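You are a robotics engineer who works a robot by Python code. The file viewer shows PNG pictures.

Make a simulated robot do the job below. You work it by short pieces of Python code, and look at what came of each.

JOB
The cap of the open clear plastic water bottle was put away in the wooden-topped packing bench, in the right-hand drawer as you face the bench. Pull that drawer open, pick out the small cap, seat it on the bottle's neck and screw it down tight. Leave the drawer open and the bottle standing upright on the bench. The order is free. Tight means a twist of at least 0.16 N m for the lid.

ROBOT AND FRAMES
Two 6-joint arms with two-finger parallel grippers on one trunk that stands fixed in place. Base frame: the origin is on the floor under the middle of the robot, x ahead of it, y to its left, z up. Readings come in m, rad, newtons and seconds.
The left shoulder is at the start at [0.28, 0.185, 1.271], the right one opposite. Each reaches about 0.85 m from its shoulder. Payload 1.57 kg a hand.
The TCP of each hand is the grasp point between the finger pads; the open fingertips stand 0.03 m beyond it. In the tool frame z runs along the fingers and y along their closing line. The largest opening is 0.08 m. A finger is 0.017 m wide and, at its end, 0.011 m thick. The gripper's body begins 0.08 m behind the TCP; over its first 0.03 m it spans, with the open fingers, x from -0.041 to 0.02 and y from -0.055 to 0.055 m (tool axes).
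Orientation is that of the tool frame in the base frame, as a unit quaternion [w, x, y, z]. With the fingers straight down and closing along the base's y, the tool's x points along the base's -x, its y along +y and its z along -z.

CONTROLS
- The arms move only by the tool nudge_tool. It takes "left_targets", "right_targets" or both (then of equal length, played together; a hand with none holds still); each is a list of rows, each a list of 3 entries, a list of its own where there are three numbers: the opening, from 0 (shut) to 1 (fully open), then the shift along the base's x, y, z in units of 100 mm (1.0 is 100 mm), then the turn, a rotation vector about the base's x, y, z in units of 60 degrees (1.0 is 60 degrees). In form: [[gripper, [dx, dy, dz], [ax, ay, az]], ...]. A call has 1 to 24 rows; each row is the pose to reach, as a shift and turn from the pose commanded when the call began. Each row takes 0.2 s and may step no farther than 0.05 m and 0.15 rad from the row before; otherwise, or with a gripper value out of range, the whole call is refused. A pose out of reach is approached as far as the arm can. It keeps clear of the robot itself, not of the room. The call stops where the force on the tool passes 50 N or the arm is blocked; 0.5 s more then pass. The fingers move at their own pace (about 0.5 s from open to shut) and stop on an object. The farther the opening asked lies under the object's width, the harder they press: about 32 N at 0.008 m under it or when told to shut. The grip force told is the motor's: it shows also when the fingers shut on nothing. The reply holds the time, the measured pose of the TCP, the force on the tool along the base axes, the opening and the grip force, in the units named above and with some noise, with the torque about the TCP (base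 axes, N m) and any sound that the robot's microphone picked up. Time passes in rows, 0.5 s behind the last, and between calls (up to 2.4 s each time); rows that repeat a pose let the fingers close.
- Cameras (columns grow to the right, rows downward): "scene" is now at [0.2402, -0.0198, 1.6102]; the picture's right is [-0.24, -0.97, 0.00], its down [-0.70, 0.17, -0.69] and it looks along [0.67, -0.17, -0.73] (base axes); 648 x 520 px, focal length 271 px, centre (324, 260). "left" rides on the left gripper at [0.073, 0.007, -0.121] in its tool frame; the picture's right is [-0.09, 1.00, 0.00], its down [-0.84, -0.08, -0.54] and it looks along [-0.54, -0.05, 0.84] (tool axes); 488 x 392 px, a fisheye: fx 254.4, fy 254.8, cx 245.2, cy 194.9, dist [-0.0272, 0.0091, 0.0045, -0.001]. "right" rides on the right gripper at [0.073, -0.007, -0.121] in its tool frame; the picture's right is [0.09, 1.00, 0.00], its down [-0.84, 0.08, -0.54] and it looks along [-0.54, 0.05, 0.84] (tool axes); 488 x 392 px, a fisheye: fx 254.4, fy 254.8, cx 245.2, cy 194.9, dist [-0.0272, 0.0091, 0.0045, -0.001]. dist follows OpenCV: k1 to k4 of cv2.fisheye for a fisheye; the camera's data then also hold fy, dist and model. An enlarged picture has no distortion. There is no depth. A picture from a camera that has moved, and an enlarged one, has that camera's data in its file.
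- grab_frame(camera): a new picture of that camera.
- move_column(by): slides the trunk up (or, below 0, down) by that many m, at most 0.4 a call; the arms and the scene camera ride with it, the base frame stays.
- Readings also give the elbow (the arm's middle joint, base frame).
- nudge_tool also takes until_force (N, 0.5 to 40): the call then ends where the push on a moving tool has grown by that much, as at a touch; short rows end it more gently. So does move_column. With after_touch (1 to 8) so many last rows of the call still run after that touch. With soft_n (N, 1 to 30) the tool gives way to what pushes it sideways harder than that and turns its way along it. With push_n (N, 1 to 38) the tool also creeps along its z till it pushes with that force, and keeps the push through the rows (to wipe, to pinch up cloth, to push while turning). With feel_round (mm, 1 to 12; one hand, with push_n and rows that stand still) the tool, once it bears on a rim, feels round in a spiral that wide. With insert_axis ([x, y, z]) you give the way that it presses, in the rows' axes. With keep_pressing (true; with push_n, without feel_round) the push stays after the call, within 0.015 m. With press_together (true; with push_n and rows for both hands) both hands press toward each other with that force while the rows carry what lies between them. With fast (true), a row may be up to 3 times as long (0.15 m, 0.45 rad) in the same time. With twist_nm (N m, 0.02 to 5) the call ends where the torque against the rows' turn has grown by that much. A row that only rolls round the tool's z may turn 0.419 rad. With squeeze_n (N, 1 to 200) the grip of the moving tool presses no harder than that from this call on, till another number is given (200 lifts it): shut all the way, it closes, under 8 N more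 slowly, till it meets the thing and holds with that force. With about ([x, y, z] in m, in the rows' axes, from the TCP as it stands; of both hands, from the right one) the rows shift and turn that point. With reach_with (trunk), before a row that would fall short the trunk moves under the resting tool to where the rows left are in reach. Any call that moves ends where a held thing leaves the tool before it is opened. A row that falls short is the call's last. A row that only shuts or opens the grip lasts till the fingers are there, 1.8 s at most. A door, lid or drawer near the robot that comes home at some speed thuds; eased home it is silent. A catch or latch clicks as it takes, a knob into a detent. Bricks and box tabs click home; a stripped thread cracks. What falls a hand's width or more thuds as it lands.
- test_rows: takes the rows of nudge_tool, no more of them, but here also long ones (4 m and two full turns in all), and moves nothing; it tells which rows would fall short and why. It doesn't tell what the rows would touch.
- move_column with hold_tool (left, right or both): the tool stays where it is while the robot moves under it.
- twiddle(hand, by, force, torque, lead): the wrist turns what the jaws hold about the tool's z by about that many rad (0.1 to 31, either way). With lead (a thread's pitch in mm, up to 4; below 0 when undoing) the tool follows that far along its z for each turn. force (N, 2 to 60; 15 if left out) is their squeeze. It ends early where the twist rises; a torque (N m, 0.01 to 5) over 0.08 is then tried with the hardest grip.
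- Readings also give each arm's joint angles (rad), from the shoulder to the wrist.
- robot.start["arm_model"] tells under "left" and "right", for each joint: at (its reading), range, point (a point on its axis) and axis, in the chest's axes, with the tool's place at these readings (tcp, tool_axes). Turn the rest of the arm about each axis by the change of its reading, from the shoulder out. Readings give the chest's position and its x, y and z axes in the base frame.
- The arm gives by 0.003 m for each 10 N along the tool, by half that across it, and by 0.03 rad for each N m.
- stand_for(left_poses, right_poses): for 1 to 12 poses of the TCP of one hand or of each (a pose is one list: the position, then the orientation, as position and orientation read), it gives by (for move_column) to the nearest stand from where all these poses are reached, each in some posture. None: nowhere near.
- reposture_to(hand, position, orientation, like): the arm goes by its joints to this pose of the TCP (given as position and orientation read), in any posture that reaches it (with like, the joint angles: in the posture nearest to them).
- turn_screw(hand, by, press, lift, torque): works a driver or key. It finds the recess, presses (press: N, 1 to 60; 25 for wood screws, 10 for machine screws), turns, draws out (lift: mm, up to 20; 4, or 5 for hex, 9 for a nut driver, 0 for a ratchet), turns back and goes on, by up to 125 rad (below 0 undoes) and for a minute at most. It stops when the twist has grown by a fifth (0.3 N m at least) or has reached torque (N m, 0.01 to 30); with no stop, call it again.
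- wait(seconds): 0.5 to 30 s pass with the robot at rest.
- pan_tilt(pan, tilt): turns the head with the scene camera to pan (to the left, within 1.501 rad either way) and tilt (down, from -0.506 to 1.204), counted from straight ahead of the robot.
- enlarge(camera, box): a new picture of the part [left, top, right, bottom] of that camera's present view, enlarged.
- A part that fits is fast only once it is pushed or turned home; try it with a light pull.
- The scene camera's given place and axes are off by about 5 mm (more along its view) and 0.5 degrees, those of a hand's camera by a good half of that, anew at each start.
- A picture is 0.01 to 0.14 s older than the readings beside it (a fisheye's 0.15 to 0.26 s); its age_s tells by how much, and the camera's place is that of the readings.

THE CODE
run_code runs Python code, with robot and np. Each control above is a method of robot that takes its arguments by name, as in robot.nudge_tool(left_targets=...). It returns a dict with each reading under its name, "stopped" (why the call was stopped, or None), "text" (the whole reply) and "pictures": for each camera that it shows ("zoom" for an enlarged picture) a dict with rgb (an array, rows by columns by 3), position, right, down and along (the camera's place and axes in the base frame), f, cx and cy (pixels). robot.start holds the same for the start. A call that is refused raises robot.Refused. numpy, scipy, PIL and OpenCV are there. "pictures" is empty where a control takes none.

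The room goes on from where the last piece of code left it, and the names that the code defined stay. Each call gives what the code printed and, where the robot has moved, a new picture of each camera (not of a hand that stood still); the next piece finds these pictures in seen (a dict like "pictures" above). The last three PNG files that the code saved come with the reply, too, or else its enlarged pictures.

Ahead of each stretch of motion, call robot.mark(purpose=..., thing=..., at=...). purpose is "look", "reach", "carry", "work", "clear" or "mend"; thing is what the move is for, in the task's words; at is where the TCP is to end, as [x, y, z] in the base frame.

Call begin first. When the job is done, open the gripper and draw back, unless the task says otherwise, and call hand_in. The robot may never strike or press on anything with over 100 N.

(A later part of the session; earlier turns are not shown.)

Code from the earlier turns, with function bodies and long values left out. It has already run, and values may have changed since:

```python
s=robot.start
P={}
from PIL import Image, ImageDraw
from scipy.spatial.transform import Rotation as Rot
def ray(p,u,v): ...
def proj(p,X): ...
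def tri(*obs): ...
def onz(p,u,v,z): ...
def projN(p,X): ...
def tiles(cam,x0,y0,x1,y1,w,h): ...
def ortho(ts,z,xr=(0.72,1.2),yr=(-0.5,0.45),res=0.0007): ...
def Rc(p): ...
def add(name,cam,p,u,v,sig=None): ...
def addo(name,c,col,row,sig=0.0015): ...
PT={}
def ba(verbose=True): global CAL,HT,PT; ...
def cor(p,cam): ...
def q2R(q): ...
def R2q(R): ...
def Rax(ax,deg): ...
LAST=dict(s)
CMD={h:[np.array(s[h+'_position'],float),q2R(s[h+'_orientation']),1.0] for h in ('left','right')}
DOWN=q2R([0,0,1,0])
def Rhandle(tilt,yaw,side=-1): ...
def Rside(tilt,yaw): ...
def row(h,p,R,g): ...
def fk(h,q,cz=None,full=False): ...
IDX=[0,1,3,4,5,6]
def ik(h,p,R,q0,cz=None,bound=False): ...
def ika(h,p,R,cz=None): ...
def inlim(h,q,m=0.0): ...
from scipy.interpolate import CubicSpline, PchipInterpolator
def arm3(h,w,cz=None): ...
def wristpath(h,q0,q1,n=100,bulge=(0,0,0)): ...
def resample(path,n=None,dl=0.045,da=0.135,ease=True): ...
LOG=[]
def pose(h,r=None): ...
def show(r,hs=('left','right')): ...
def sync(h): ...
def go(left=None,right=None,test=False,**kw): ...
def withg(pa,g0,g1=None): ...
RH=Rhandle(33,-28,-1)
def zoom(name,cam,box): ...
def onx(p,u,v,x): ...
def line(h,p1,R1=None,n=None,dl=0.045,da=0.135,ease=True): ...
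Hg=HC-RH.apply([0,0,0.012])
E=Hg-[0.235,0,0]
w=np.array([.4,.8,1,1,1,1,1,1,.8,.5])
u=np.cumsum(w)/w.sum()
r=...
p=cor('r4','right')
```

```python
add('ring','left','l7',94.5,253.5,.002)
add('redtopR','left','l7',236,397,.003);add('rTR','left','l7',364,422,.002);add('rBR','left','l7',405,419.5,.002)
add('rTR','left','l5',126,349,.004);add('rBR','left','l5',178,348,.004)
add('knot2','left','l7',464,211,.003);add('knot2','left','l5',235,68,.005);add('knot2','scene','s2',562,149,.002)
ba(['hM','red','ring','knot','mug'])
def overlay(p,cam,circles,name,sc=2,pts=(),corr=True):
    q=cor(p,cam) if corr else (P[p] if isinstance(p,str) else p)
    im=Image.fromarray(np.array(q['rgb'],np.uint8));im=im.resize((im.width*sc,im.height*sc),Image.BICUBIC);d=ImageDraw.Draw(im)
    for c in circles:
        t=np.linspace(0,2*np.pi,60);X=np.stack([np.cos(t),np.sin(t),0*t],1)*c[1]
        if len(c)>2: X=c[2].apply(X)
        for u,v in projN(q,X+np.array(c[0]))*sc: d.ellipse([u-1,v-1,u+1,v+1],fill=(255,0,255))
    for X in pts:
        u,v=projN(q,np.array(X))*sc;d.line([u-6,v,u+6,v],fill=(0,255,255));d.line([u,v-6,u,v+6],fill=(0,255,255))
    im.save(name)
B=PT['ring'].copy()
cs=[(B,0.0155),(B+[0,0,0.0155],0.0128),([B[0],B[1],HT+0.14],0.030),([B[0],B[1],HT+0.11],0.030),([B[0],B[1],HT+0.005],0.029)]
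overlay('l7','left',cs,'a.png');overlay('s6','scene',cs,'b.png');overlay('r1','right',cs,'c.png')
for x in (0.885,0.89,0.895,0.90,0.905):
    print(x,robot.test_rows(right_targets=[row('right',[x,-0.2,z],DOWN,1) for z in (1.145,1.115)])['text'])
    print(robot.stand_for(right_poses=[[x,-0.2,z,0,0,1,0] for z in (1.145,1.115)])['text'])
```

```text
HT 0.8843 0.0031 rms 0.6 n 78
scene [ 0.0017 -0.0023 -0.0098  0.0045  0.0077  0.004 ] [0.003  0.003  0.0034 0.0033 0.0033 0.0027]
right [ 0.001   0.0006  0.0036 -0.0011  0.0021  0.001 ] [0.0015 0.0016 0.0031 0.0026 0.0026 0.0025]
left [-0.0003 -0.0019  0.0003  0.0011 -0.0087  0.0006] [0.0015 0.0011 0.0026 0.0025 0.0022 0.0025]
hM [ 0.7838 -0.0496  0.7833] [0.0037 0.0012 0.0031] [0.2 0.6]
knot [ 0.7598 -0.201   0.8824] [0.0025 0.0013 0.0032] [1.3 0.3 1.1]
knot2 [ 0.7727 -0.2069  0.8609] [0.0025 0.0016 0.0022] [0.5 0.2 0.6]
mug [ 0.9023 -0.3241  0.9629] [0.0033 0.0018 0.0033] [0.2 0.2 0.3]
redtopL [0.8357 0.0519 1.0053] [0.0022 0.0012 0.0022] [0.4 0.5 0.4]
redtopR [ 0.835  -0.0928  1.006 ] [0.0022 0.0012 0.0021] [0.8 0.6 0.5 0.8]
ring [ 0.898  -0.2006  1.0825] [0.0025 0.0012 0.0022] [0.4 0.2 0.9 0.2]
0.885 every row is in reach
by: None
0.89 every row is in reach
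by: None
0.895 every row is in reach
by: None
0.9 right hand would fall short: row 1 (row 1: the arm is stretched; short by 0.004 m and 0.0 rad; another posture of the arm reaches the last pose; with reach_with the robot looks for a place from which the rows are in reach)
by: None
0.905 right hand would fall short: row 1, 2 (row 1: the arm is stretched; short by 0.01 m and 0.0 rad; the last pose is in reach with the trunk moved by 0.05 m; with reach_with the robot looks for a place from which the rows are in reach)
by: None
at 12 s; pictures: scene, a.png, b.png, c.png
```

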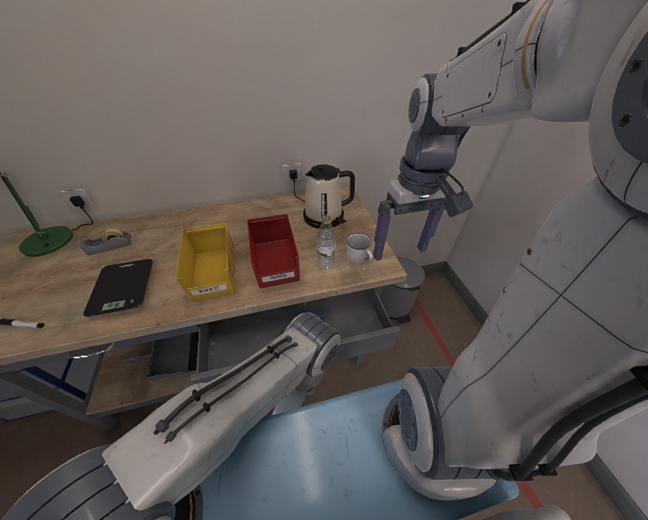

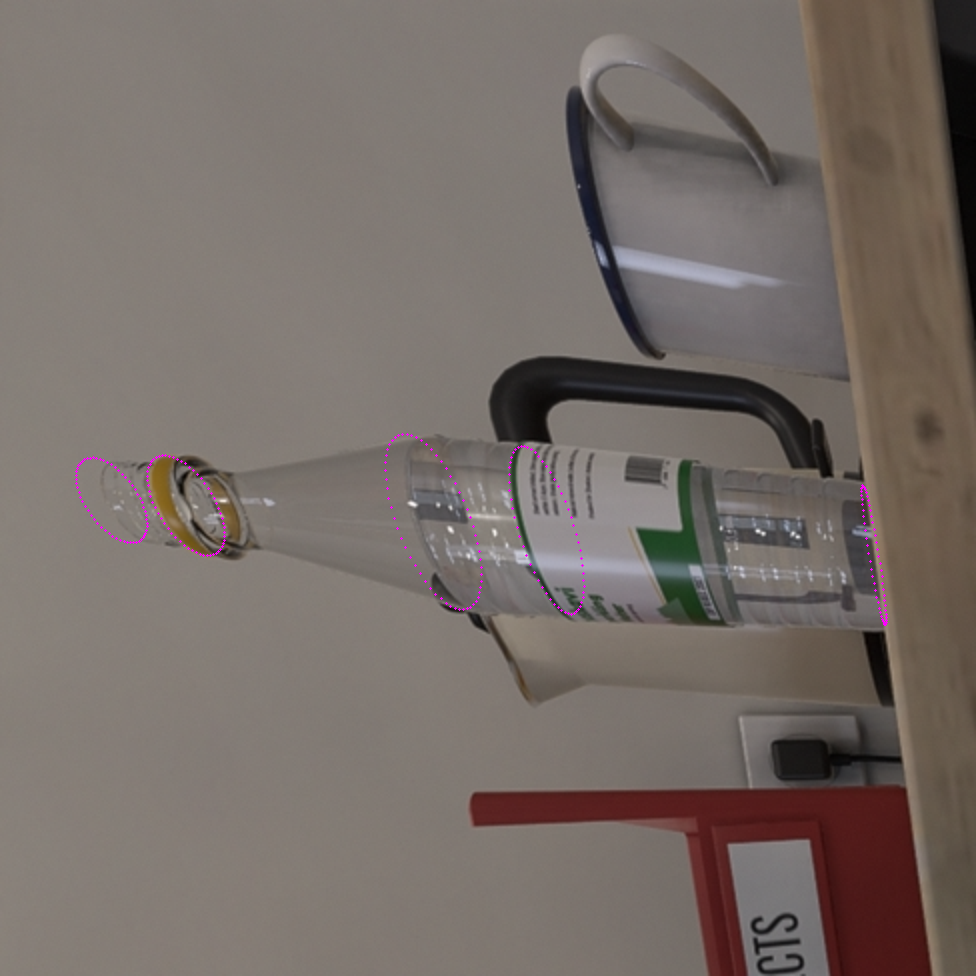

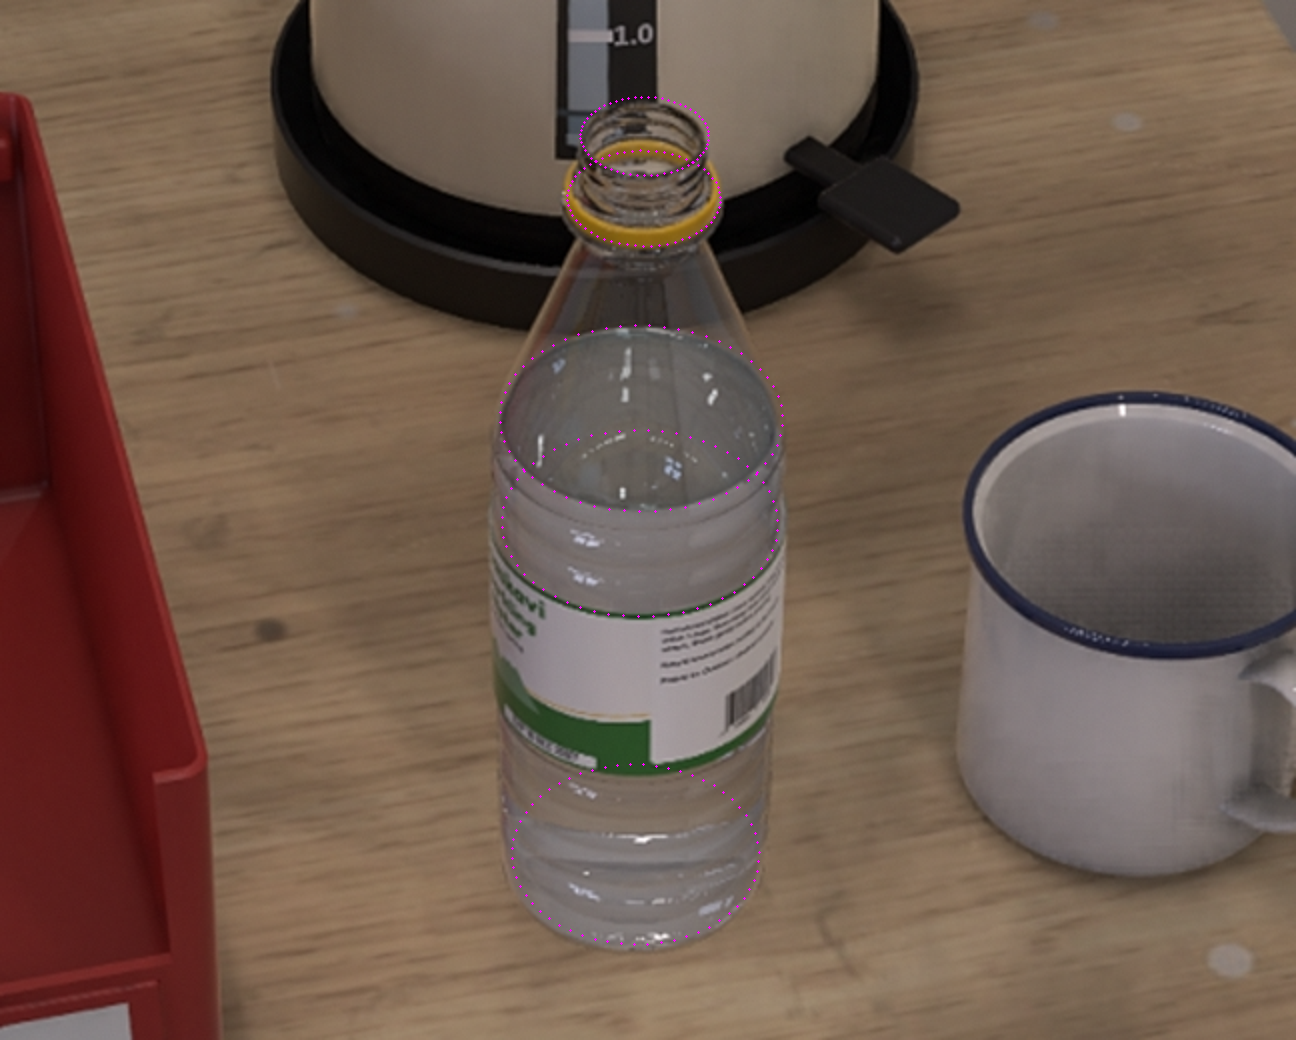

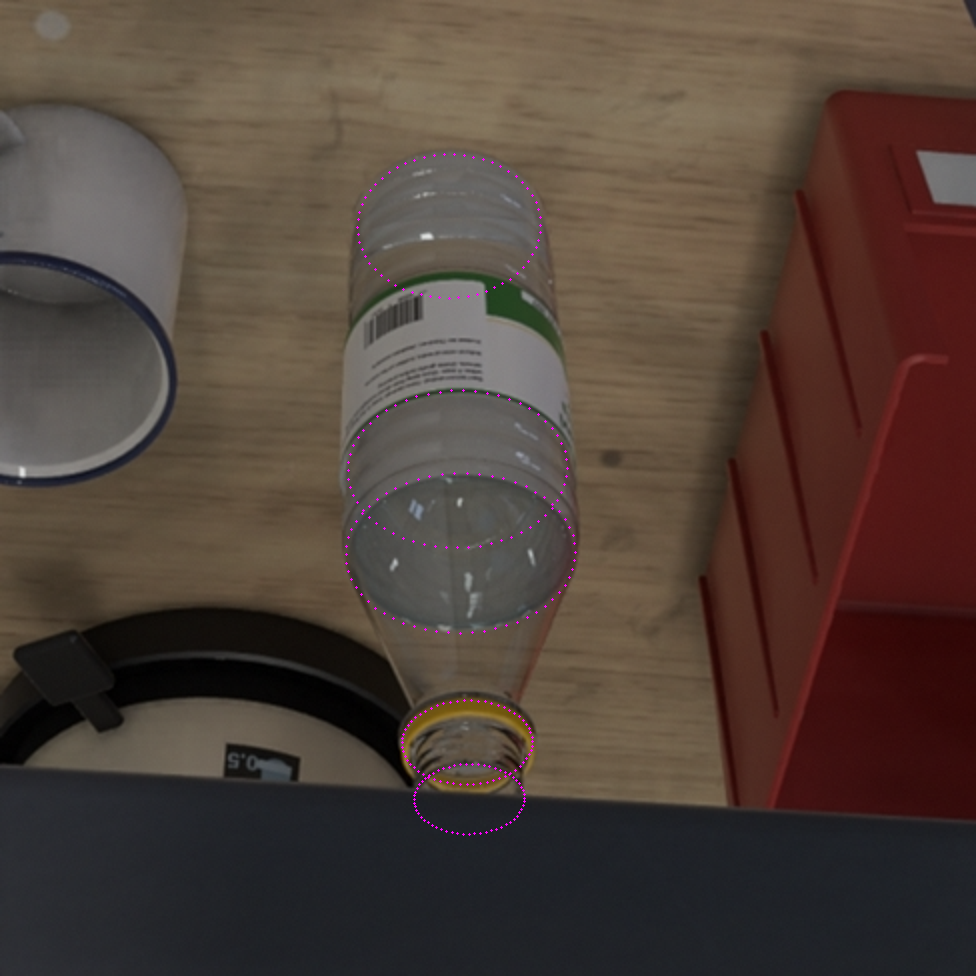

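```python
BOX={'bench':([0.773,-0.47,0.845],[1.45,1.1,0.885]),'front':([0.590,-0.38,0.72],[0.614,0.28,0.84]),'red':([0.833,-0.096,0.88],[1.09,0.056,1.008]),'yel':([0.833,0.125,0.88],[1.09,0.28,1.008]),
'mug':([0.855,-0.37,0.88],[0.95,-0.278,0.966]),'mugh':([0.825,-0.36,0.89],[0.87,-0.325,0.96]),'handle':([0.544,-0.12,0.775],[0.592,0.02,0.789]),'kettle':([1.05,-0.42,0.88],[1.26,-0.17,1.14])}
def hullpts(g):
    o=g*0.04;pts=[]
    for sg in (1,-1):
        for z,t,w in ((0.03,0.011,0.005),(0.015,0.012,.0085),(0.0,0.016,.0085),(-0.03,0.017,.0085),(-0.055,0.018,.0085),(-0.08,0.018,.0085)):
            for x in (-w,w): pts+=[[x,sg*o,z],[x,sg*(o+t),z]]
    for x in (-0.041,-0.01,0.02):
        for y in np.linspace(-0.058,0.058,5):
            for z in (-0.08,-0.1,-0.125): pts.append([x,y,z])
    for x in (0.05,0.1):
        for y in (-0.03,0.03):
            for z in (-0.1,-0.155): pts.append([x,y,z])
    for z in (-0.15,-0.19,-0.225,-0.26):
        for a in np.arange(8)*np.pi/4: pts.append([0.048*np.cos(a),0.048*np.sin(a),z])
    return np.array(pts)
def clearance(pa):
    out=[]
    for p,R,g in pa:
        X=R.apply(hullpts(g))+p
        d={n:np.linalg.norm(np.maximum(0,np.maximum(np.array(a)-X,X-np.array(b))),axis=1).min() for n,(a,b) in BOX.items()}
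        n=min(d,key=d.get);out.append((n,round(float(d[n]),3)))
    return out
def bez(ps,n=100):
    ps=np.array(ps,float);out=[]
    for t in np.linspace(0,1,n):
        a=ps.copy()
        while len(a)>1: a=a[:-1]*(1-t)+a[1:]*t
        out.append(a[0])
    return np.array(out)
def curve(h,ctrl,R1,tr=(0,1),rv=None,n=100):
    p0,R0,_=CMD[h];ps=bez([p0]+list(ctrl),n);L=np.r_[0,np.cumsum(np.linalg.norm(np.diff(ps,axis=0),axis=1))];L/=L[-1]
    rv=(R1*R0.inv()).as_rotvec() if rv is None else np.array(rv)
    return [(p,Rot.from_rotvec(rv*np.clip((l-tr[0])/(tr[1]-tr[0]),0,1))*R0) for p,l in zip(ps,L)]
def joints(h,pa):
    q=np.array(LAST[h+'_joint angles']);out=[]
    for x in pa:
        q,e=ik(h,x[0],x[1],q);out.append(np.r_[q[IDX],e])
    return np.array(out)
qw=np.zeros(7);qw[[0,1,3]]=arm3('left',[0.46,0.19,1.03]);qw[4:]=[0.0,-1.65,2.6]
pw,Rw=fk('left',qw);print(qw,pw,Rw.as_matrix())
p0,R0,_=CMD['left'];zt=R0.apply([0,0,1])
pa=[(p0,R0,0.55)]+withg(resample(curve('left',[p0-0.085*zt,[0.51,0.10,0.95],pw],Rw,tr=(0.08,1))),0.55,0.8)
print(len(pa));print(clearance(pa));print(np.array([x[0] for x in pa]));print(joints('left',pa).round(2))
t=go(left=pa,test=True)
```

```text
[ 0.0279  1.4319  0.      2.3725  0.     -1.65    2.6   ] [0.6476 0.1953 0.9061] [[ 0.4864 -0.26    0.8341]
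 [-0.5021 -0.8645  0.0233]
 [ 0.715  -0.4302 -0.5511]]
12
[('handle', 0.002), ('handle', 0.01), ('handle', 0.019), ('handle', 0.032), ('handle', 0.045), ('front', 0.054), ('front', 0.045), ('front', 0.035), ('front', 0.034), ('front', 0.036), ('front', 0.04), ('front', 0.043)]
[[ 0.5421 -0.0422  0.7884]
 [ 0.5272 -0.03    0.8013]
 [ 0.5139 -0.007   0.8251]
 [ 0.5108  0.018   0.8489]
 [ 0.5156  0.0445  0.8709]
 [ 0.527   0.0716  0.8895]
 [ 0.5439  0.0986  0.9035]
 [ 0.5652  0.1247  0.9122]
 [ 0.5896  0.1492  0.9155]
 [ 0.616   0.1718  0.9137]
 [ 0.6365  0.1874  0.9093]
 [ 0.6476  0.1953  0.9061]]
[[-0.92  1.85  1.96  0.32 -1.7   2.09  0.  ]
 [-0.95  1.85  2.04  0.35 -1.77  2.13  0.  ]
 [-1.03  1.83  2.15  0.48 -1.83  2.34  0.  ]
 [-1.04  1.82  2.26  0.56 -1.88  2.52  0.  ]
 [-0.96  1.8   2.35  0.56 -1.95  2.63  0.  ]
 [-0.77  1.77  2.42  0.47 -2.04  2.64  0.  ]
 [-0.52  1.73  2.47  0.29 -2.1   2.56  0.  ]
 [-0.29  1.66  2.5   0.12 -2.07  2.47  0.  ]
 [-0.13  1.58  2.49  0.03 -1.97  2.45  0.  ]
 [-0.03  1.5   2.45 -0.01 -1.83  2.5   0.  ]
 [ 0.01  1.45  2.4  -0.01 -1.71  2.56  0.  ]
 [ 0.03  1.43  2.37  0.   -1.65  2.6   0.  ]]
left hand would fall short: row 3, 6, 7, 8, 9, 10 (row 3: the arm would meet the robot's body; short by 0.007 m and 0.017 rad; another posture of the arm reaches the last pose; with reach_with the robot looks for a place from which the rows are in reach)
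at 12 s; pictures: scene
```

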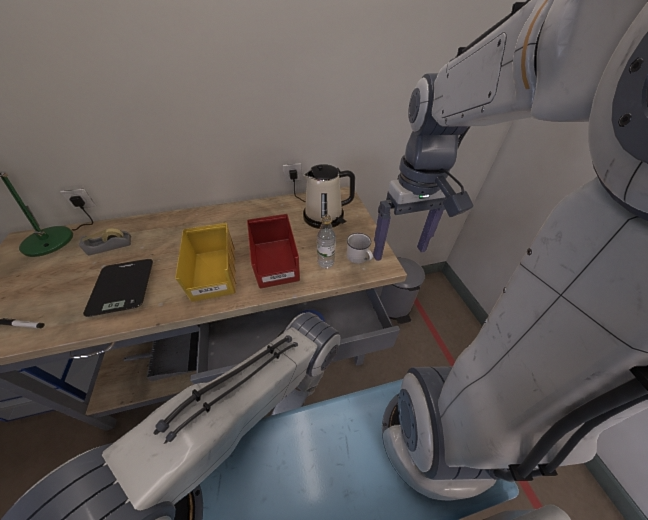

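```python
def jpath(h,qs,ts,n=120):
    f=PchipInterpolator(ts,np.array(qs));return [fk(h,f(t)) for t in np.linspace(ts[0],ts[-1],n)]
q0,_=ik('left',p0,R0,LAST['left_joint angles'])
qa,_=ik('left',p0-0.028*zt,R0,q0)
qb,_=ik('left',p0+[-0.018,0.05,0.07],R0,qa);qb[6]=2.25
qw=np.zeros(7);qw[[0,1,3]]=arm3('left',[0.52,0.20,1.06]);qw[4:]=[0.0,-1.6,2.55]
pw,Rw=fk('left',qw);print(qa,qb,qw,pw,Rw.as_matrix())
pa=[(p0,R0,0.55)]+withg(resample(jpath('left',[q0,qa,qb,qw],[0,0.1,0.32,1])),0.55,0.8)
print(len(pa));print(clearance(pa));print(np.array([x[0] for x in pa]));print(joints('left',pa).round(2))
t=go(left=pa,test=True)
```

```text
[-0.9867  1.8511  0.      2.0465  0.3825 -1.7699  2.1598] [-0.7678  1.7698  0.      2.2904  0.2012 -1.9718  2.25  ] [ 0.0627  1.2491  0.      2.3022  0.     -1.6     2.55  ] [0.7284 0.2131 0.9765] [[ 0.3427 -0.1548  0.9266]
 [-0.5373 -0.8414  0.0582]
 [ 0.7706 -0.5178 -0.3715]]
13
[('handle', 0.002), ('handle', 0.013), ('handle', 0.023), ('handle', 0.031), ('front', 0.031), ('front', 0.008), ('front', 0.025), ('front', 0.05), ('front', 0.063), ('bench', 0.07), ('bench', 0.06), ('bench', 0.059), ('bench', 0.06)]
[[ 0.5421 -0.0422  0.7884]
 [ 0.5238 -0.0322  0.7994]
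 [ 0.5122 -0.0061  0.8307]
 [ 0.5228  0.0075  0.8577]
 [ 0.5498  0.0145  0.8713]
 [ 0.58    0.0259  0.8873]
 [ 0.6123  0.0435  0.9051]
 [ 0.6437  0.0674  0.9228]
 [ 0.6716  0.0964  0.9388]
 [ 0.6953  0.1298  0.9529]
 [ 0.714   0.1669  0.965 ]
 [ 0.7243  0.1967  0.9728]
 [ 0.7284  0.2131  0.9765]]
[[-0.92  1.85  1.96  0.32 -1.7   2.09  0.  ]
 [-0.98  1.85  2.03  0.38 -1.76  2.15  0.  ]
 [-0.9   1.82  2.2   0.3  -1.9   2.21  0.  ]
 [-0.77  1.77  2.29  0.2  -1.97  2.25  0.  ]
 [-0.67  1.72  2.29  0.16 -1.97  2.29  0.  ]
 [-0.56  1.67  2.3   0.12 -1.96  2.33  0.  ]
 [-0.45  1.6   2.3   0.08 -1.95  2.37  0.  ]
 [-0.34  1.54  2.3   0.05 -1.91  2.41  0.  ]
 [-0.24  1.47  2.3   0.03 -1.86  2.45  0.  ]
 [-0.14  1.4   2.3   0.01 -1.8   2.48  0.  ]
 [-0.04  1.33  2.3   0.   -1.71  2.51  0.  ]
 [ 0.03  1.28  2.3   0.   -1.64  2.54  0.  ]
 [ 0.06  1.25  2.3  -0.   -1.6   2.55  0.  ]]
every row is in reach
at 12 s; pictures: scene
```

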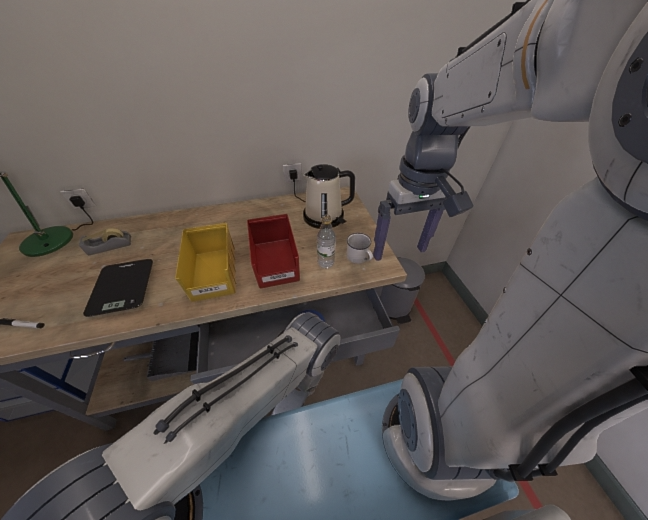

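```python
qc=np.array([-0.52,1.6,0,2.43,0.12,-1.96,2.35])
qw=np.zeros(7);qw[[0,1,3]]=arm3('left',[0.51,0.20,1.075]);qw[4:]=[0.0,-1.65,2.55]
pw,Rw=fk('left',qw)
pa=[(p0,R0,0.55)]+withg(resample(jpath('left',[q0,qa,qb,qc,qw],[0,0.1,0.3,0.5,1])),0.55,0.8)
cl=clearance(pa);print(len(pa),cl);print(np.array([x[0] for x in pa]))
t=go(left=pa,test=True)
if t.startswith('every') and min(c[1] for c in cl[2:])>0.02:
    robot.mark(purpose='clear',thing='handle of the right-hand drawer',at=[float(a) for a in pw])
    r=go(left=pa)
```

```text
13 [('handle', 0.002), ('handle', 0.013), ('handle', 0.019), ('handle', 0.032), ('front', 0.042), ('front', 0.032), ('front', 0.04), ('front', 0.062), ('front', 0.085), ('bench', 0.094), ('bench', 0.083), ('bench', 0.081), ('yel', 0.077)]
[[ 0.5421 -0.0422  0.7884]
 [ 0.5241 -0.0325  0.7991]
 [ 0.517  -0.01    0.8325]
 [ 0.5245  0.0087  0.859 ]
 [ 0.5389  0.0277  0.8793]
 [ 0.5622  0.0436  0.9021]
 [ 0.5929  0.0577  0.9214]
 [ 0.6236  0.0789  0.9397]
 [ 0.652   0.1062  0.9561]
 [ 0.6769  0.1376  0.9703]
 [ 0.6988  0.172   0.9831]
 [ 0.7133  0.199   0.9921]
 [ 0.7204  0.2138  0.9968]]
every row is in reach
at 12 s; pictures: scene
```

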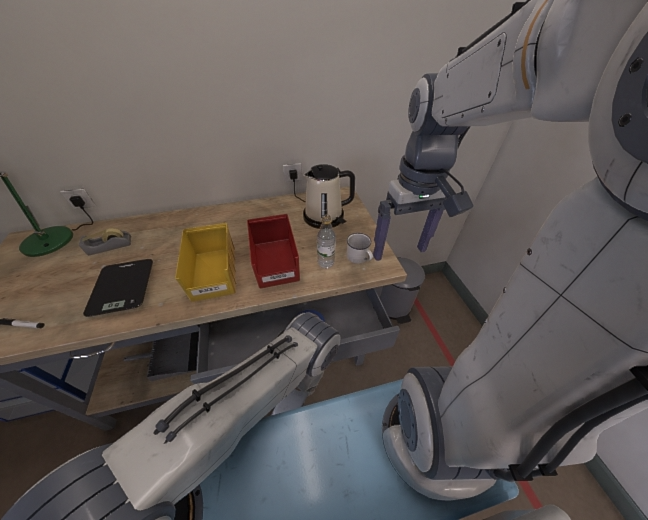

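```python
robot.mark(purpose='clear',thing='handle of the right-hand drawer',at=[float(a) for a in pw])
r=go(left=pa)
zoom('s10','scene',[240,300,340,380])
zoom('s11','scene',[265,335,305,370])
```

```text
t 13.2 stopped None chest z 1.2713
left [0.5254, -0.0325, 0.7984] [0.179, -0.521, 0.684, -0.478] F [0.2, 0.3, -0.1] M [0.02, -0.01, -0.03] gap 0.0444 grip 0.0 q [-0.969, 1.848, 0.0, 2.025, 0.36, -1.754, 2.135]
{'left hand out of reach, approached as far as the arm can': "row 2 (row 2: the arm would meet the robot's body; short by 0.005 m and 0.0 rad)", "left joints allow a turn about the tool's z of": [5.061, -0.873]}
 err [-0.195  -0.2463 -0.1984] [ 0.6604 -0.0201 -0.8895]
at 13 s; pictures: scene, left, 105_zoom.png, 106_zoom.png
```

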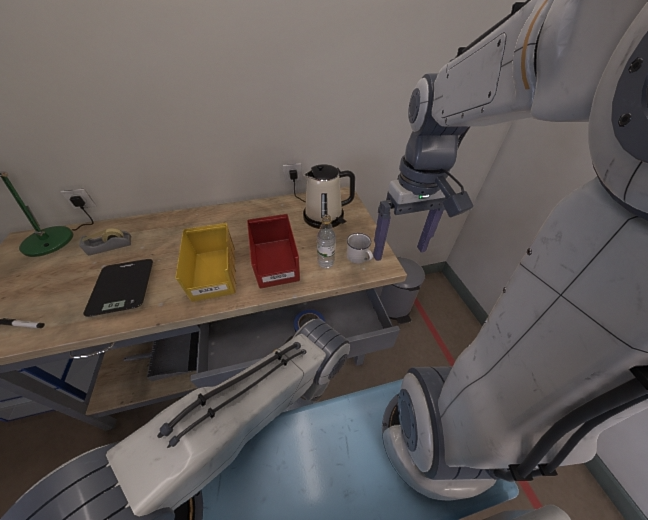

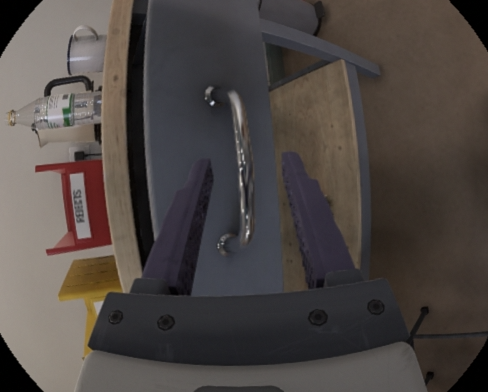

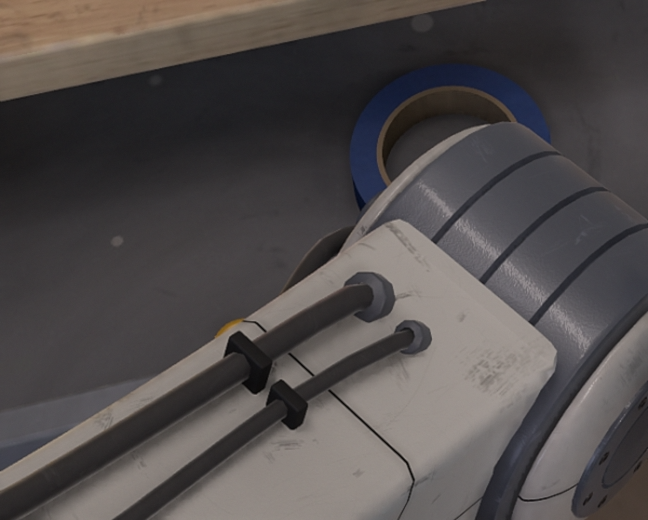

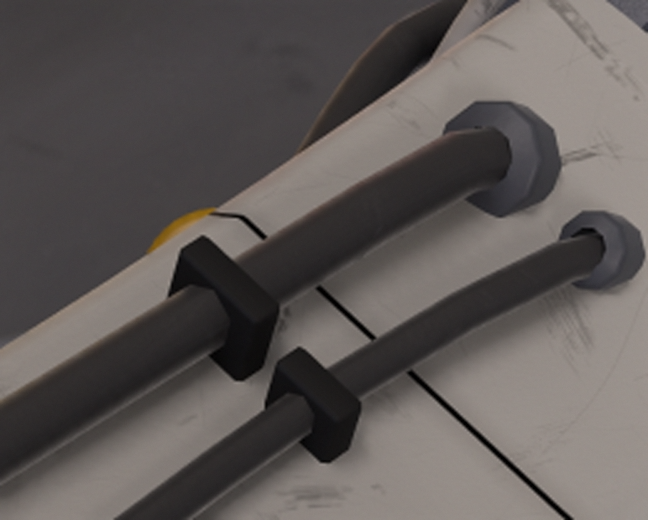

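```python
def go(left=None,right=None,test=False,**kw):
    a={};hs=[]
    for h,pa in (('left',left),('right',right)):
        if pa is not None: a[h+'_targets']=[row(h,*x) for x in pa];hs.append(h)
    if test: 
        t=robot.test_rows(**a)['text'];print(t);return t
    r=robot.nudge_tool(**a,**kw);LAST.update({k:v for k,v in r.items()});LOG.append(r);show(r,hs)
    for h,pa in (('left',left),('right',right)):
        if pa is not None:
            CMD[h]=[np.array(pa[-1][0],float),pa[-1][1],pa[-1][2]]
            p,R=pose(h);print(' err',(p-CMD[h][0]).round(4),(R*CMD[h][1].inv()).as_rotvec().round(4))
            if r['stopped'] or any(k in kw for k in ('soft_n','push_n')) or np.linalg.norm(p-CMD[h][0])>0.006 or (R*CMD[h][1].inv()).magnitude()>0.04: sync(h);print(' synced')
    return r
sync('left')
q0,_=ik('left',*pose('left'),LAST['left_joint angles'])
f=PchipInterpolator([0,0.1,0.3,0.5,1],np.array([q0-(qb-q0)*0.5,q0,qb,qc,qw]))
pa=withg(resample([fk('left',f(t)) for t in np.linspace(0.1,1,120)]),0.55,0.8)
cl=clearance(pa);print(len(pa),cl);print(np.array([x[0] for x in pa]))
t=go(left=pa,test=True)
if t.startswith('every') and min(c[1] for c in cl)>0.005:
    r=go(left=pa)
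    zoom('s10','scene',[240,300,340,380])
    zoom('s11','scene',[258,335,298,370])
```

```text
11 [('handle', 0.009), ('handle', 0.028), ('front', 0.039), ('front', 0.034), ('front', 0.036), ('front', 0.058), ('front', 0.083), ('bench', 0.096), ('bench', 0.084), ('bench', 0.081), ('yel', 0.077)]
[[ 0.5242 -0.0192  0.8186]
 [ 0.5226  0.0029  0.8539]
 [ 0.5343  0.0232  0.8739]
 [ 0.5565  0.0405  0.8977]
 [ 0.5874  0.0548  0.9182]
 [ 0.6194  0.0754  0.9373]
 [ 0.6491  0.103   0.9545]
 [ 0.6752  0.1352  0.9695]
 [ 0.698   0.1706  0.9827]
 [ 0.713   0.1985  0.992 ]
 [ 0.7204  0.2138  0.9969]]
every row is in reach
t 16.1 stopped None chest z 1.2713
left [0.7226, 0.2125, 0.9963] [-0.183, 0.793, -0.214, 0.54] F [-0.2, 0.4, 0.2] M [0.01, 0.0, 0.01] gap 0.0639 grip 0.0 q [0.061, 1.204, 0.0, 2.356, 0.002, -1.634, 2.552]
{"left joints allow a turn about the tool's z of": [5.411, -0.349]}
 err [ 0.0022 -0.0013 -0.0006] [-0.0013  0.0018 -0.0018]
at 16 s; pictures: scene, left, 110_zoom.png, 111_zoom.png
```

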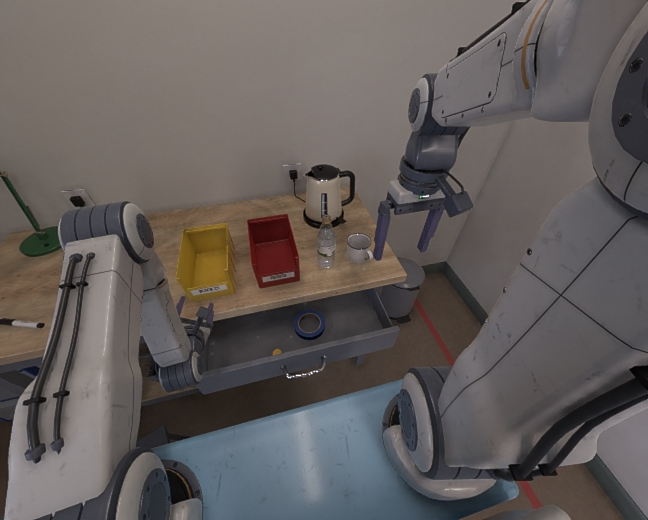

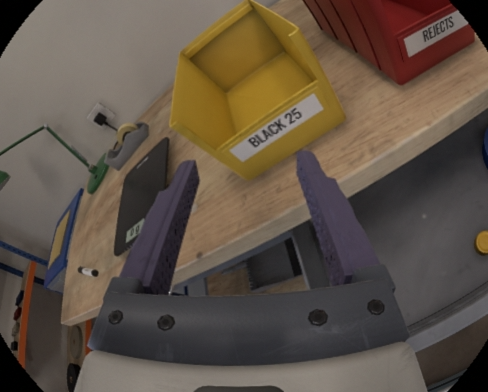

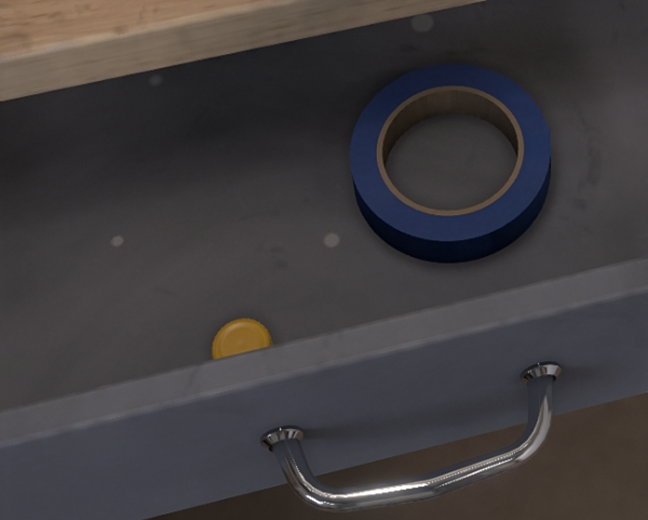

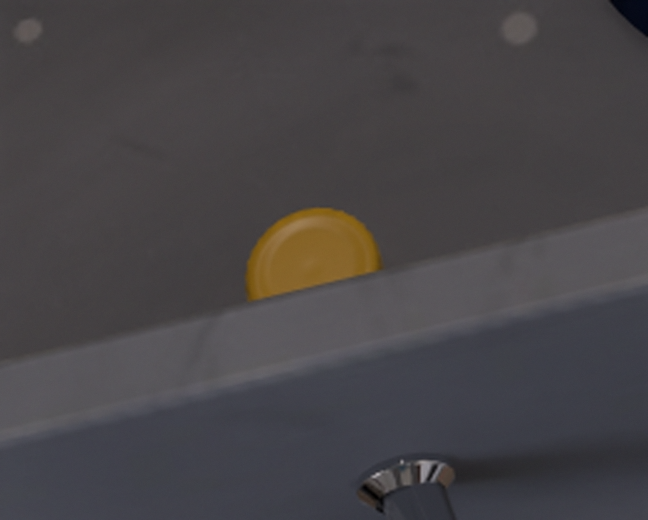

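```python
P['left4']=seen['left']
zoom('l8','left',[408,185,488,265])
zoom('l9','left',[190,0,488,280])
zoom('r6','right',[315,105,365,155])
```

```text
at 16 s; pictures: 113_zoom.png, 114_zoom.png, 115_zoom.png
```

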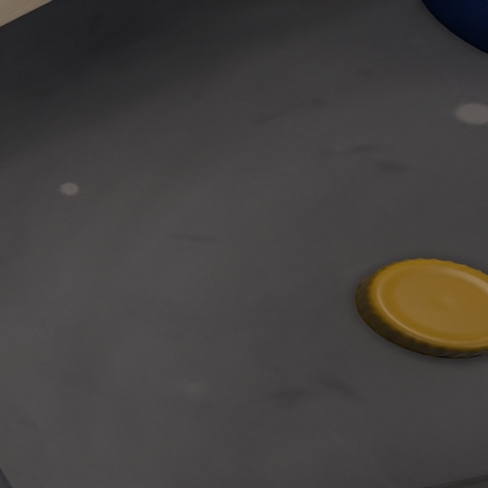

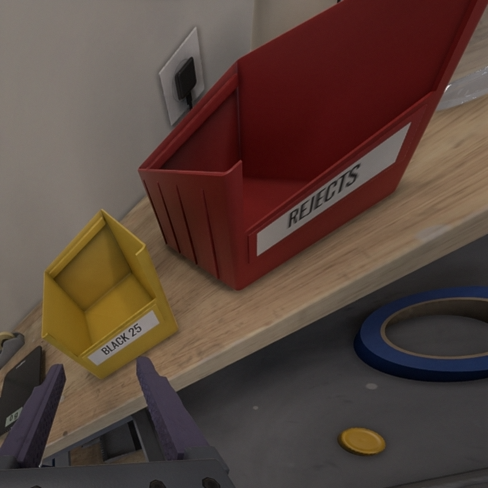

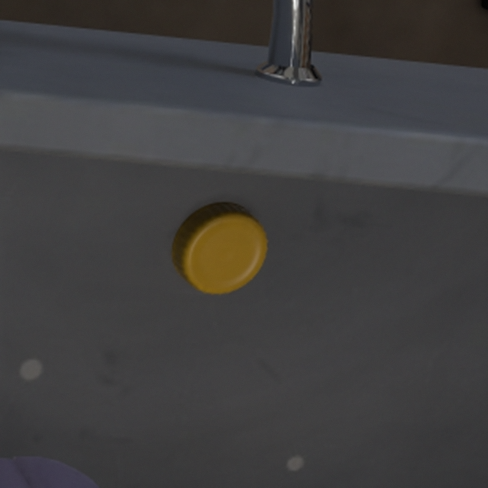

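```python
add('cap','left','l8',450,301);add('cap','right','r6',225,254);add('cap','scene','s11',313.5,269)
add('F1','left','l8',69.5,189);add('F1','right','r6',295,463.5);add('F1','scene','s11',28.5,31)
add('F2','left','l8',475,113);add('F2','right','r6',31.5,369.5);add('F2','scene','s11',519.5,28.5)
add('rTL','left','l9',257,233,.002);add('rBL','left','l9',257,256,.002);add('rTR','left','l9',411,123,.002);add('rBR','left','l9',394,162,.002)
add('yTL','left','left4',229.5,150.5,.003);add('yBL','left','left4',242.5,161.5,.003);add('yTR','left','left4',313.5,93,.003);add('yBR','left','left4',323.5,110,.003)
add('T_d2','left','left4',198.5,255,.003)
ba(['cap','F','ring','hM'])
p=cor('s10','scene');print('front inner',onz(p,240,355,0.838),'outer',onz(p,245,385,0.838),'foot',onz(p,282,437,0.782),onz(p,542,372,0.782),'bar',onz(p,432,487,0.782))
p=cor('r6','right');print('front inner',onz(p,240,172,0.838),'outer',onz(p,245,118,0.838),'foot',onz(p,290,76,0.782))
```

```text
HT 0.8825 0.0027 rms 0.68 n 96
scene [ 0.0017 -0.0016 -0.0111  0.0053  0.0066  0.0041] [0.0029 0.0028 0.0029 0.0031 0.0031 0.0021]
right [ 0.0015  0.0011  0.0032 -0.0007  0.0017  0.0003] [0.0015 0.0015 0.0027 0.0024 0.0024 0.002 ]
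left [ 0.0004 -0.0005 -0.0007  0.0033 -0.0067 -0.    ] [0.0009 0.0007 0.0023 0.0018 0.0016 0.0017]
F1 [0.747  0.0904 0.7309] [0.0017 0.0008 0.0029] [0.2 0.7 0.4]
F2 [ 0.7191 -0.0239  0.7306] [0.0017 0.001  0.0026] [0.1 0.4 0.6]
cap [0.6646 0.0305 0.7446] [0.0016 0.0009 0.0026] [0.3 0.2 0.8]
hM [ 0.7847 -0.0494  0.7815] [0.0033 0.0011 0.0024] [0.3 1.2]
ring [ 0.8987 -0.2     1.0824] [0.0022 0.0011 0.002 ] [0.5 0.3 0.6 0.1]
front inner [0.6127 0.0267 0.838 ] outer [0.598  0.0264 0.838 ] foot [0.5943 0.0159 0.782 ] [ 0.5947 -0.1127  0.782 ] bar [ 0.5535 -0.0489  0.782 ]
front inner [ 0.614  -0.0133  0.838 ] outer [ 0.5983 -0.0169  0.838 ] foot [0.5952 0.0173 0.782 ]
at 16 s; pictures: none, as the robot has not moved
```

```python
CAP=PT['cap'].copy();hov=np.array([CAP[0],CAP[1],0.812])
pa=withg(resample(curve('right',[[0.62,-0.06,1.2],[CAP[0],CAP[1],1.10],[CAP[0],CAP[1],0.98],hov],DOWN)),1,0.58)
cl=clearance(pa);print(len(pa),cl);print(np.array([x[0] for x in pa]))
t=go(right=pa,test=True)
if t.startswith('every') and min(c[1] for c in cl)>0.02:
    robot.mark(purpose='reach',thing='small cap',at=[float(CAP[0]),float(CAP[1]),0.763])
    r=go(right=pa)
    P['right5']=r['pictures']['right']
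    u,v=proj(P['right5'],CAP);zoom('r7','right',[u-45,v-45,u+45,v+45]);zoom('r8','right',[150,100,350,300])
    zoom('l10','left',[408,185,488,265])
```

```text
15 [('red', 0.365), ('red', 0.336), ('red', 0.309), ('red', 0.283), ('red', 0.257), ('red', 0.231), ('red', 0.206), ('red', 0.185), ('bench', 0.169), ('front', 0.133), ('front', 0.094), ('front', 0.059), ('front', 0.043), ('front', 0.042), ('front', 0.042)]
[[ 0.5629 -0.2298  1.2738]
 [ 0.5762 -0.1915  1.2549]
 [ 0.5896 -0.1544  1.2339]
 [ 0.6029 -0.1188  1.2103]
 [ 0.6158 -0.0852  1.1837]
 [ 0.628  -0.0546  1.1535]
 [ 0.639  -0.0279  1.1194]
 [ 0.6481 -0.0062  1.0814]
 [ 0.6551  0.0097  1.0402]
 [ 0.6598  0.0203  0.997 ]
 [ 0.6626  0.0263  0.9528]
 [ 0.664   0.0293  0.9082]
 [ 0.6645  0.0304  0.8634]
 [ 0.6646  0.0305  0.8299]
 [ 0.6646  0.0305  0.812 ]]
every row is in reach
t 19.7 stopped None chest z 1.2713
right [0.6646, 0.0281, 0.8122] [-0.001, 0.001, 1.0, 0.002] F [0.0, 0.7, -0.1] M [0.03, 0.02, -0.04] gap 0.0461 grip 0.1 q [-0.506, 1.347, 0.0, 1.529, 0.017, 0.267, 0.49]
{"right joints allow a turn about the tool's z of": [2.443, -3.491]}
 err [ 0.     -0.0024  0.0002] [ 0.004  0.002 -0.002]
Traceback (most recent call last):
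  File "code26", line 9, in <module>
    P['right5']=r['pictures']['right']
                ~~~~~~~~~~~~~^^^^^^^^^
KeyError: 'right'
at 20 s; pictures: scene, right
```

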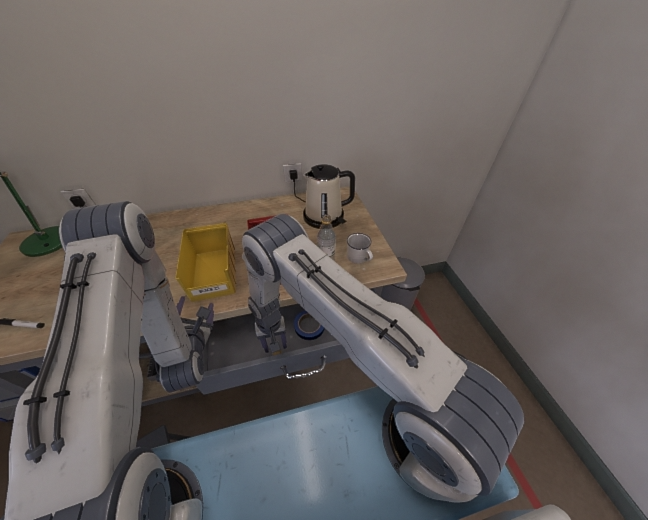

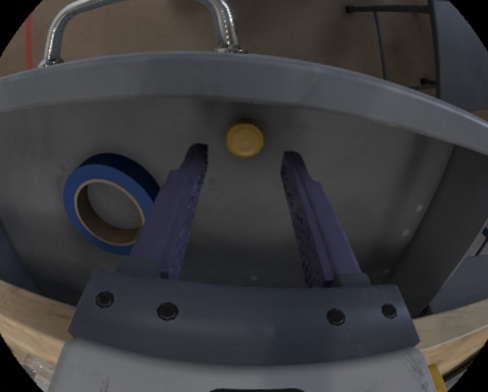

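```python
def frame(cam,name):
    r=robot.grab_frame(camera=cam);P[name]=r['pictures'][cam];P[name]['cam']=cam;return r
r=frame('right','right5');print(r['text'])
u,v=proj(P['right5'],CAP);zoom('r7','right',[185,85,315,215]);zoom('r8','right',[140,150,300,310])
zoom('l10','left',[398,165,488,275])
print(P['r7']['position'],seen['right']['position'])
```

```text
taken
[0.5892 0.022  0.9343] [0.5892 0.022  0.9343]
at 20 s; pictures: 120_zoom.png, 121_zoom.png, 122_zoom.png
```

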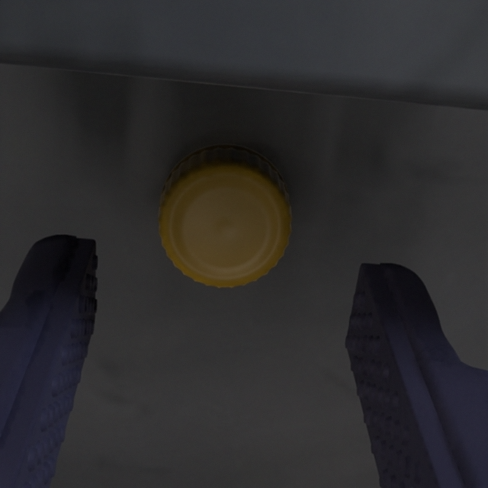

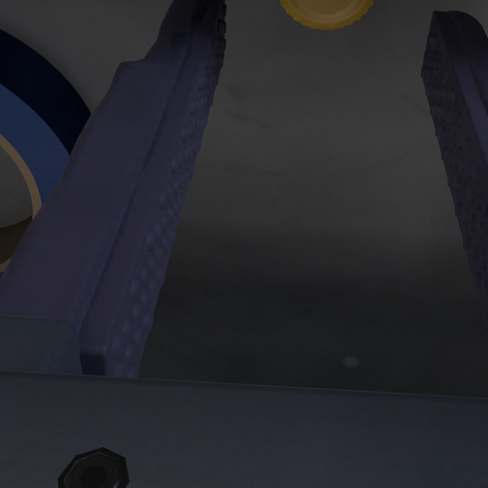

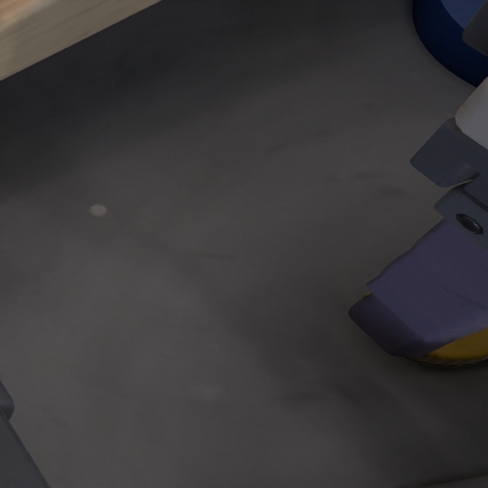

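```python
add('cap','right','r7',226,226,.003);add('F1','right','r8',351,361.5,.003) if False else None
ba(['cap','F'])
def bright(name,out,gain=2.2,sc=2,box=None):
    a=np.array(P[name]['rgb'],float);a=(255*np.clip(a*gain/255,0,1)**0.8).astype(np.uint8);im=Image.fromarray(a)
    if box: im=im.crop(box)
    im.resize((im.width*sc,im.height*sc),Image.BICUBIC).save(out)
bright('r7','a.png')
CAP=PT['cap'].copy()
q=dict(P['r7']);q['rgb']=(255*np.clip(np.array(q['rgb'],float)*2.2/255,0,1)**0.8).astype(np.uint8)
# camera mount in tool frame from the start
def mount(h):
    p,R=np.array(s[h+'_position']),q2R(s[h+'_orientation']);c=s['pictures'][h]
    return R.inv().apply(c['position']-p),R.inv().as_matrix()@Rc(c)
MNT={h:mount(h) for h in ('left','right')};print(MNT)
def toolof(p,h):
    if isinstance(p,str): p=P[p]
    R=Rot.from_matrix(Rc(p)@MNT[h][1].T);return np.array(p['position'])-R.apply(MNT[h][0]),R
pt,Rt=toolof('r7','right');print(pt,R2q(Rt))
tips=[pt+Rt.apply([x,sg*0.023,0.03]) for sg in (1,-1) for x in (0,0.005)]
overlay(q,'right',[(CAP-[0,0,0.001],0.015),(CAP-[0,0,0.0125],0.0153)],'b.png',pts=tips+[CAP])
print(Rt.inv().apply(CAP-pt), proj(cor('r8','right'),PT['F1']))
```

```text
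HT 0.8826 0.0027 rms 0.69 n 97
scene [ 0.0022 -0.0029 -0.0107  0.0038  0.006   0.0039] [0.0029 0.0029 0.003  0.0031 0.0032 0.0021]
right [ 0.0003  0.0037  0.0041  0.0031  0.0037 -0.0003] [0.001  0.0012 0.0027 0.0019 0.0019 0.002 ]
left [ 0.0002 -0.0005 -0.0008  0.0032 -0.0062  0.0003] [0.0009 0.0007 0.0024 0.0018 0.0016 0.0017]
F1 [0.7467 0.0905 0.731 ] [0.0017 0.0008 0.0029] [0.1 0.6 0.4]
F2 [ 0.7188 -0.0238  0.7308] [0.0017 0.001  0.0026] [0.  0.4 0.6]
cap [0.6641 0.0307 0.7443] [0.0016 0.0008 0.0026] [0.9 0.6 0.5 1. ]
{'left': (array([ 0.0742,  0.0086, -0.1211]), array([[-0.0931, -0.8371, -0.5391],
       [ 0.9957, -0.0766, -0.053 ],
       [ 0.003 , -0.5417,  0.8406]])), 'right': (array([ 0.0735, -0.006 , -0.1209]), array([[ 0.0917, -0.8374, -0.5388],
       [ 0.9958,  0.0776,  0.0489],
       [ 0.0009, -0.541 ,  0.841 ]]))}
[0.6626 0.0285 0.8133] [-0.0006190267944143142, 0.0001179829278165461, 0.9999971699119701, 0.002294134675018147]
[-0.0016  0.0018  0.0691] [464.1515 195.1871]
at 20 s; pictures: a.png, b.png
```

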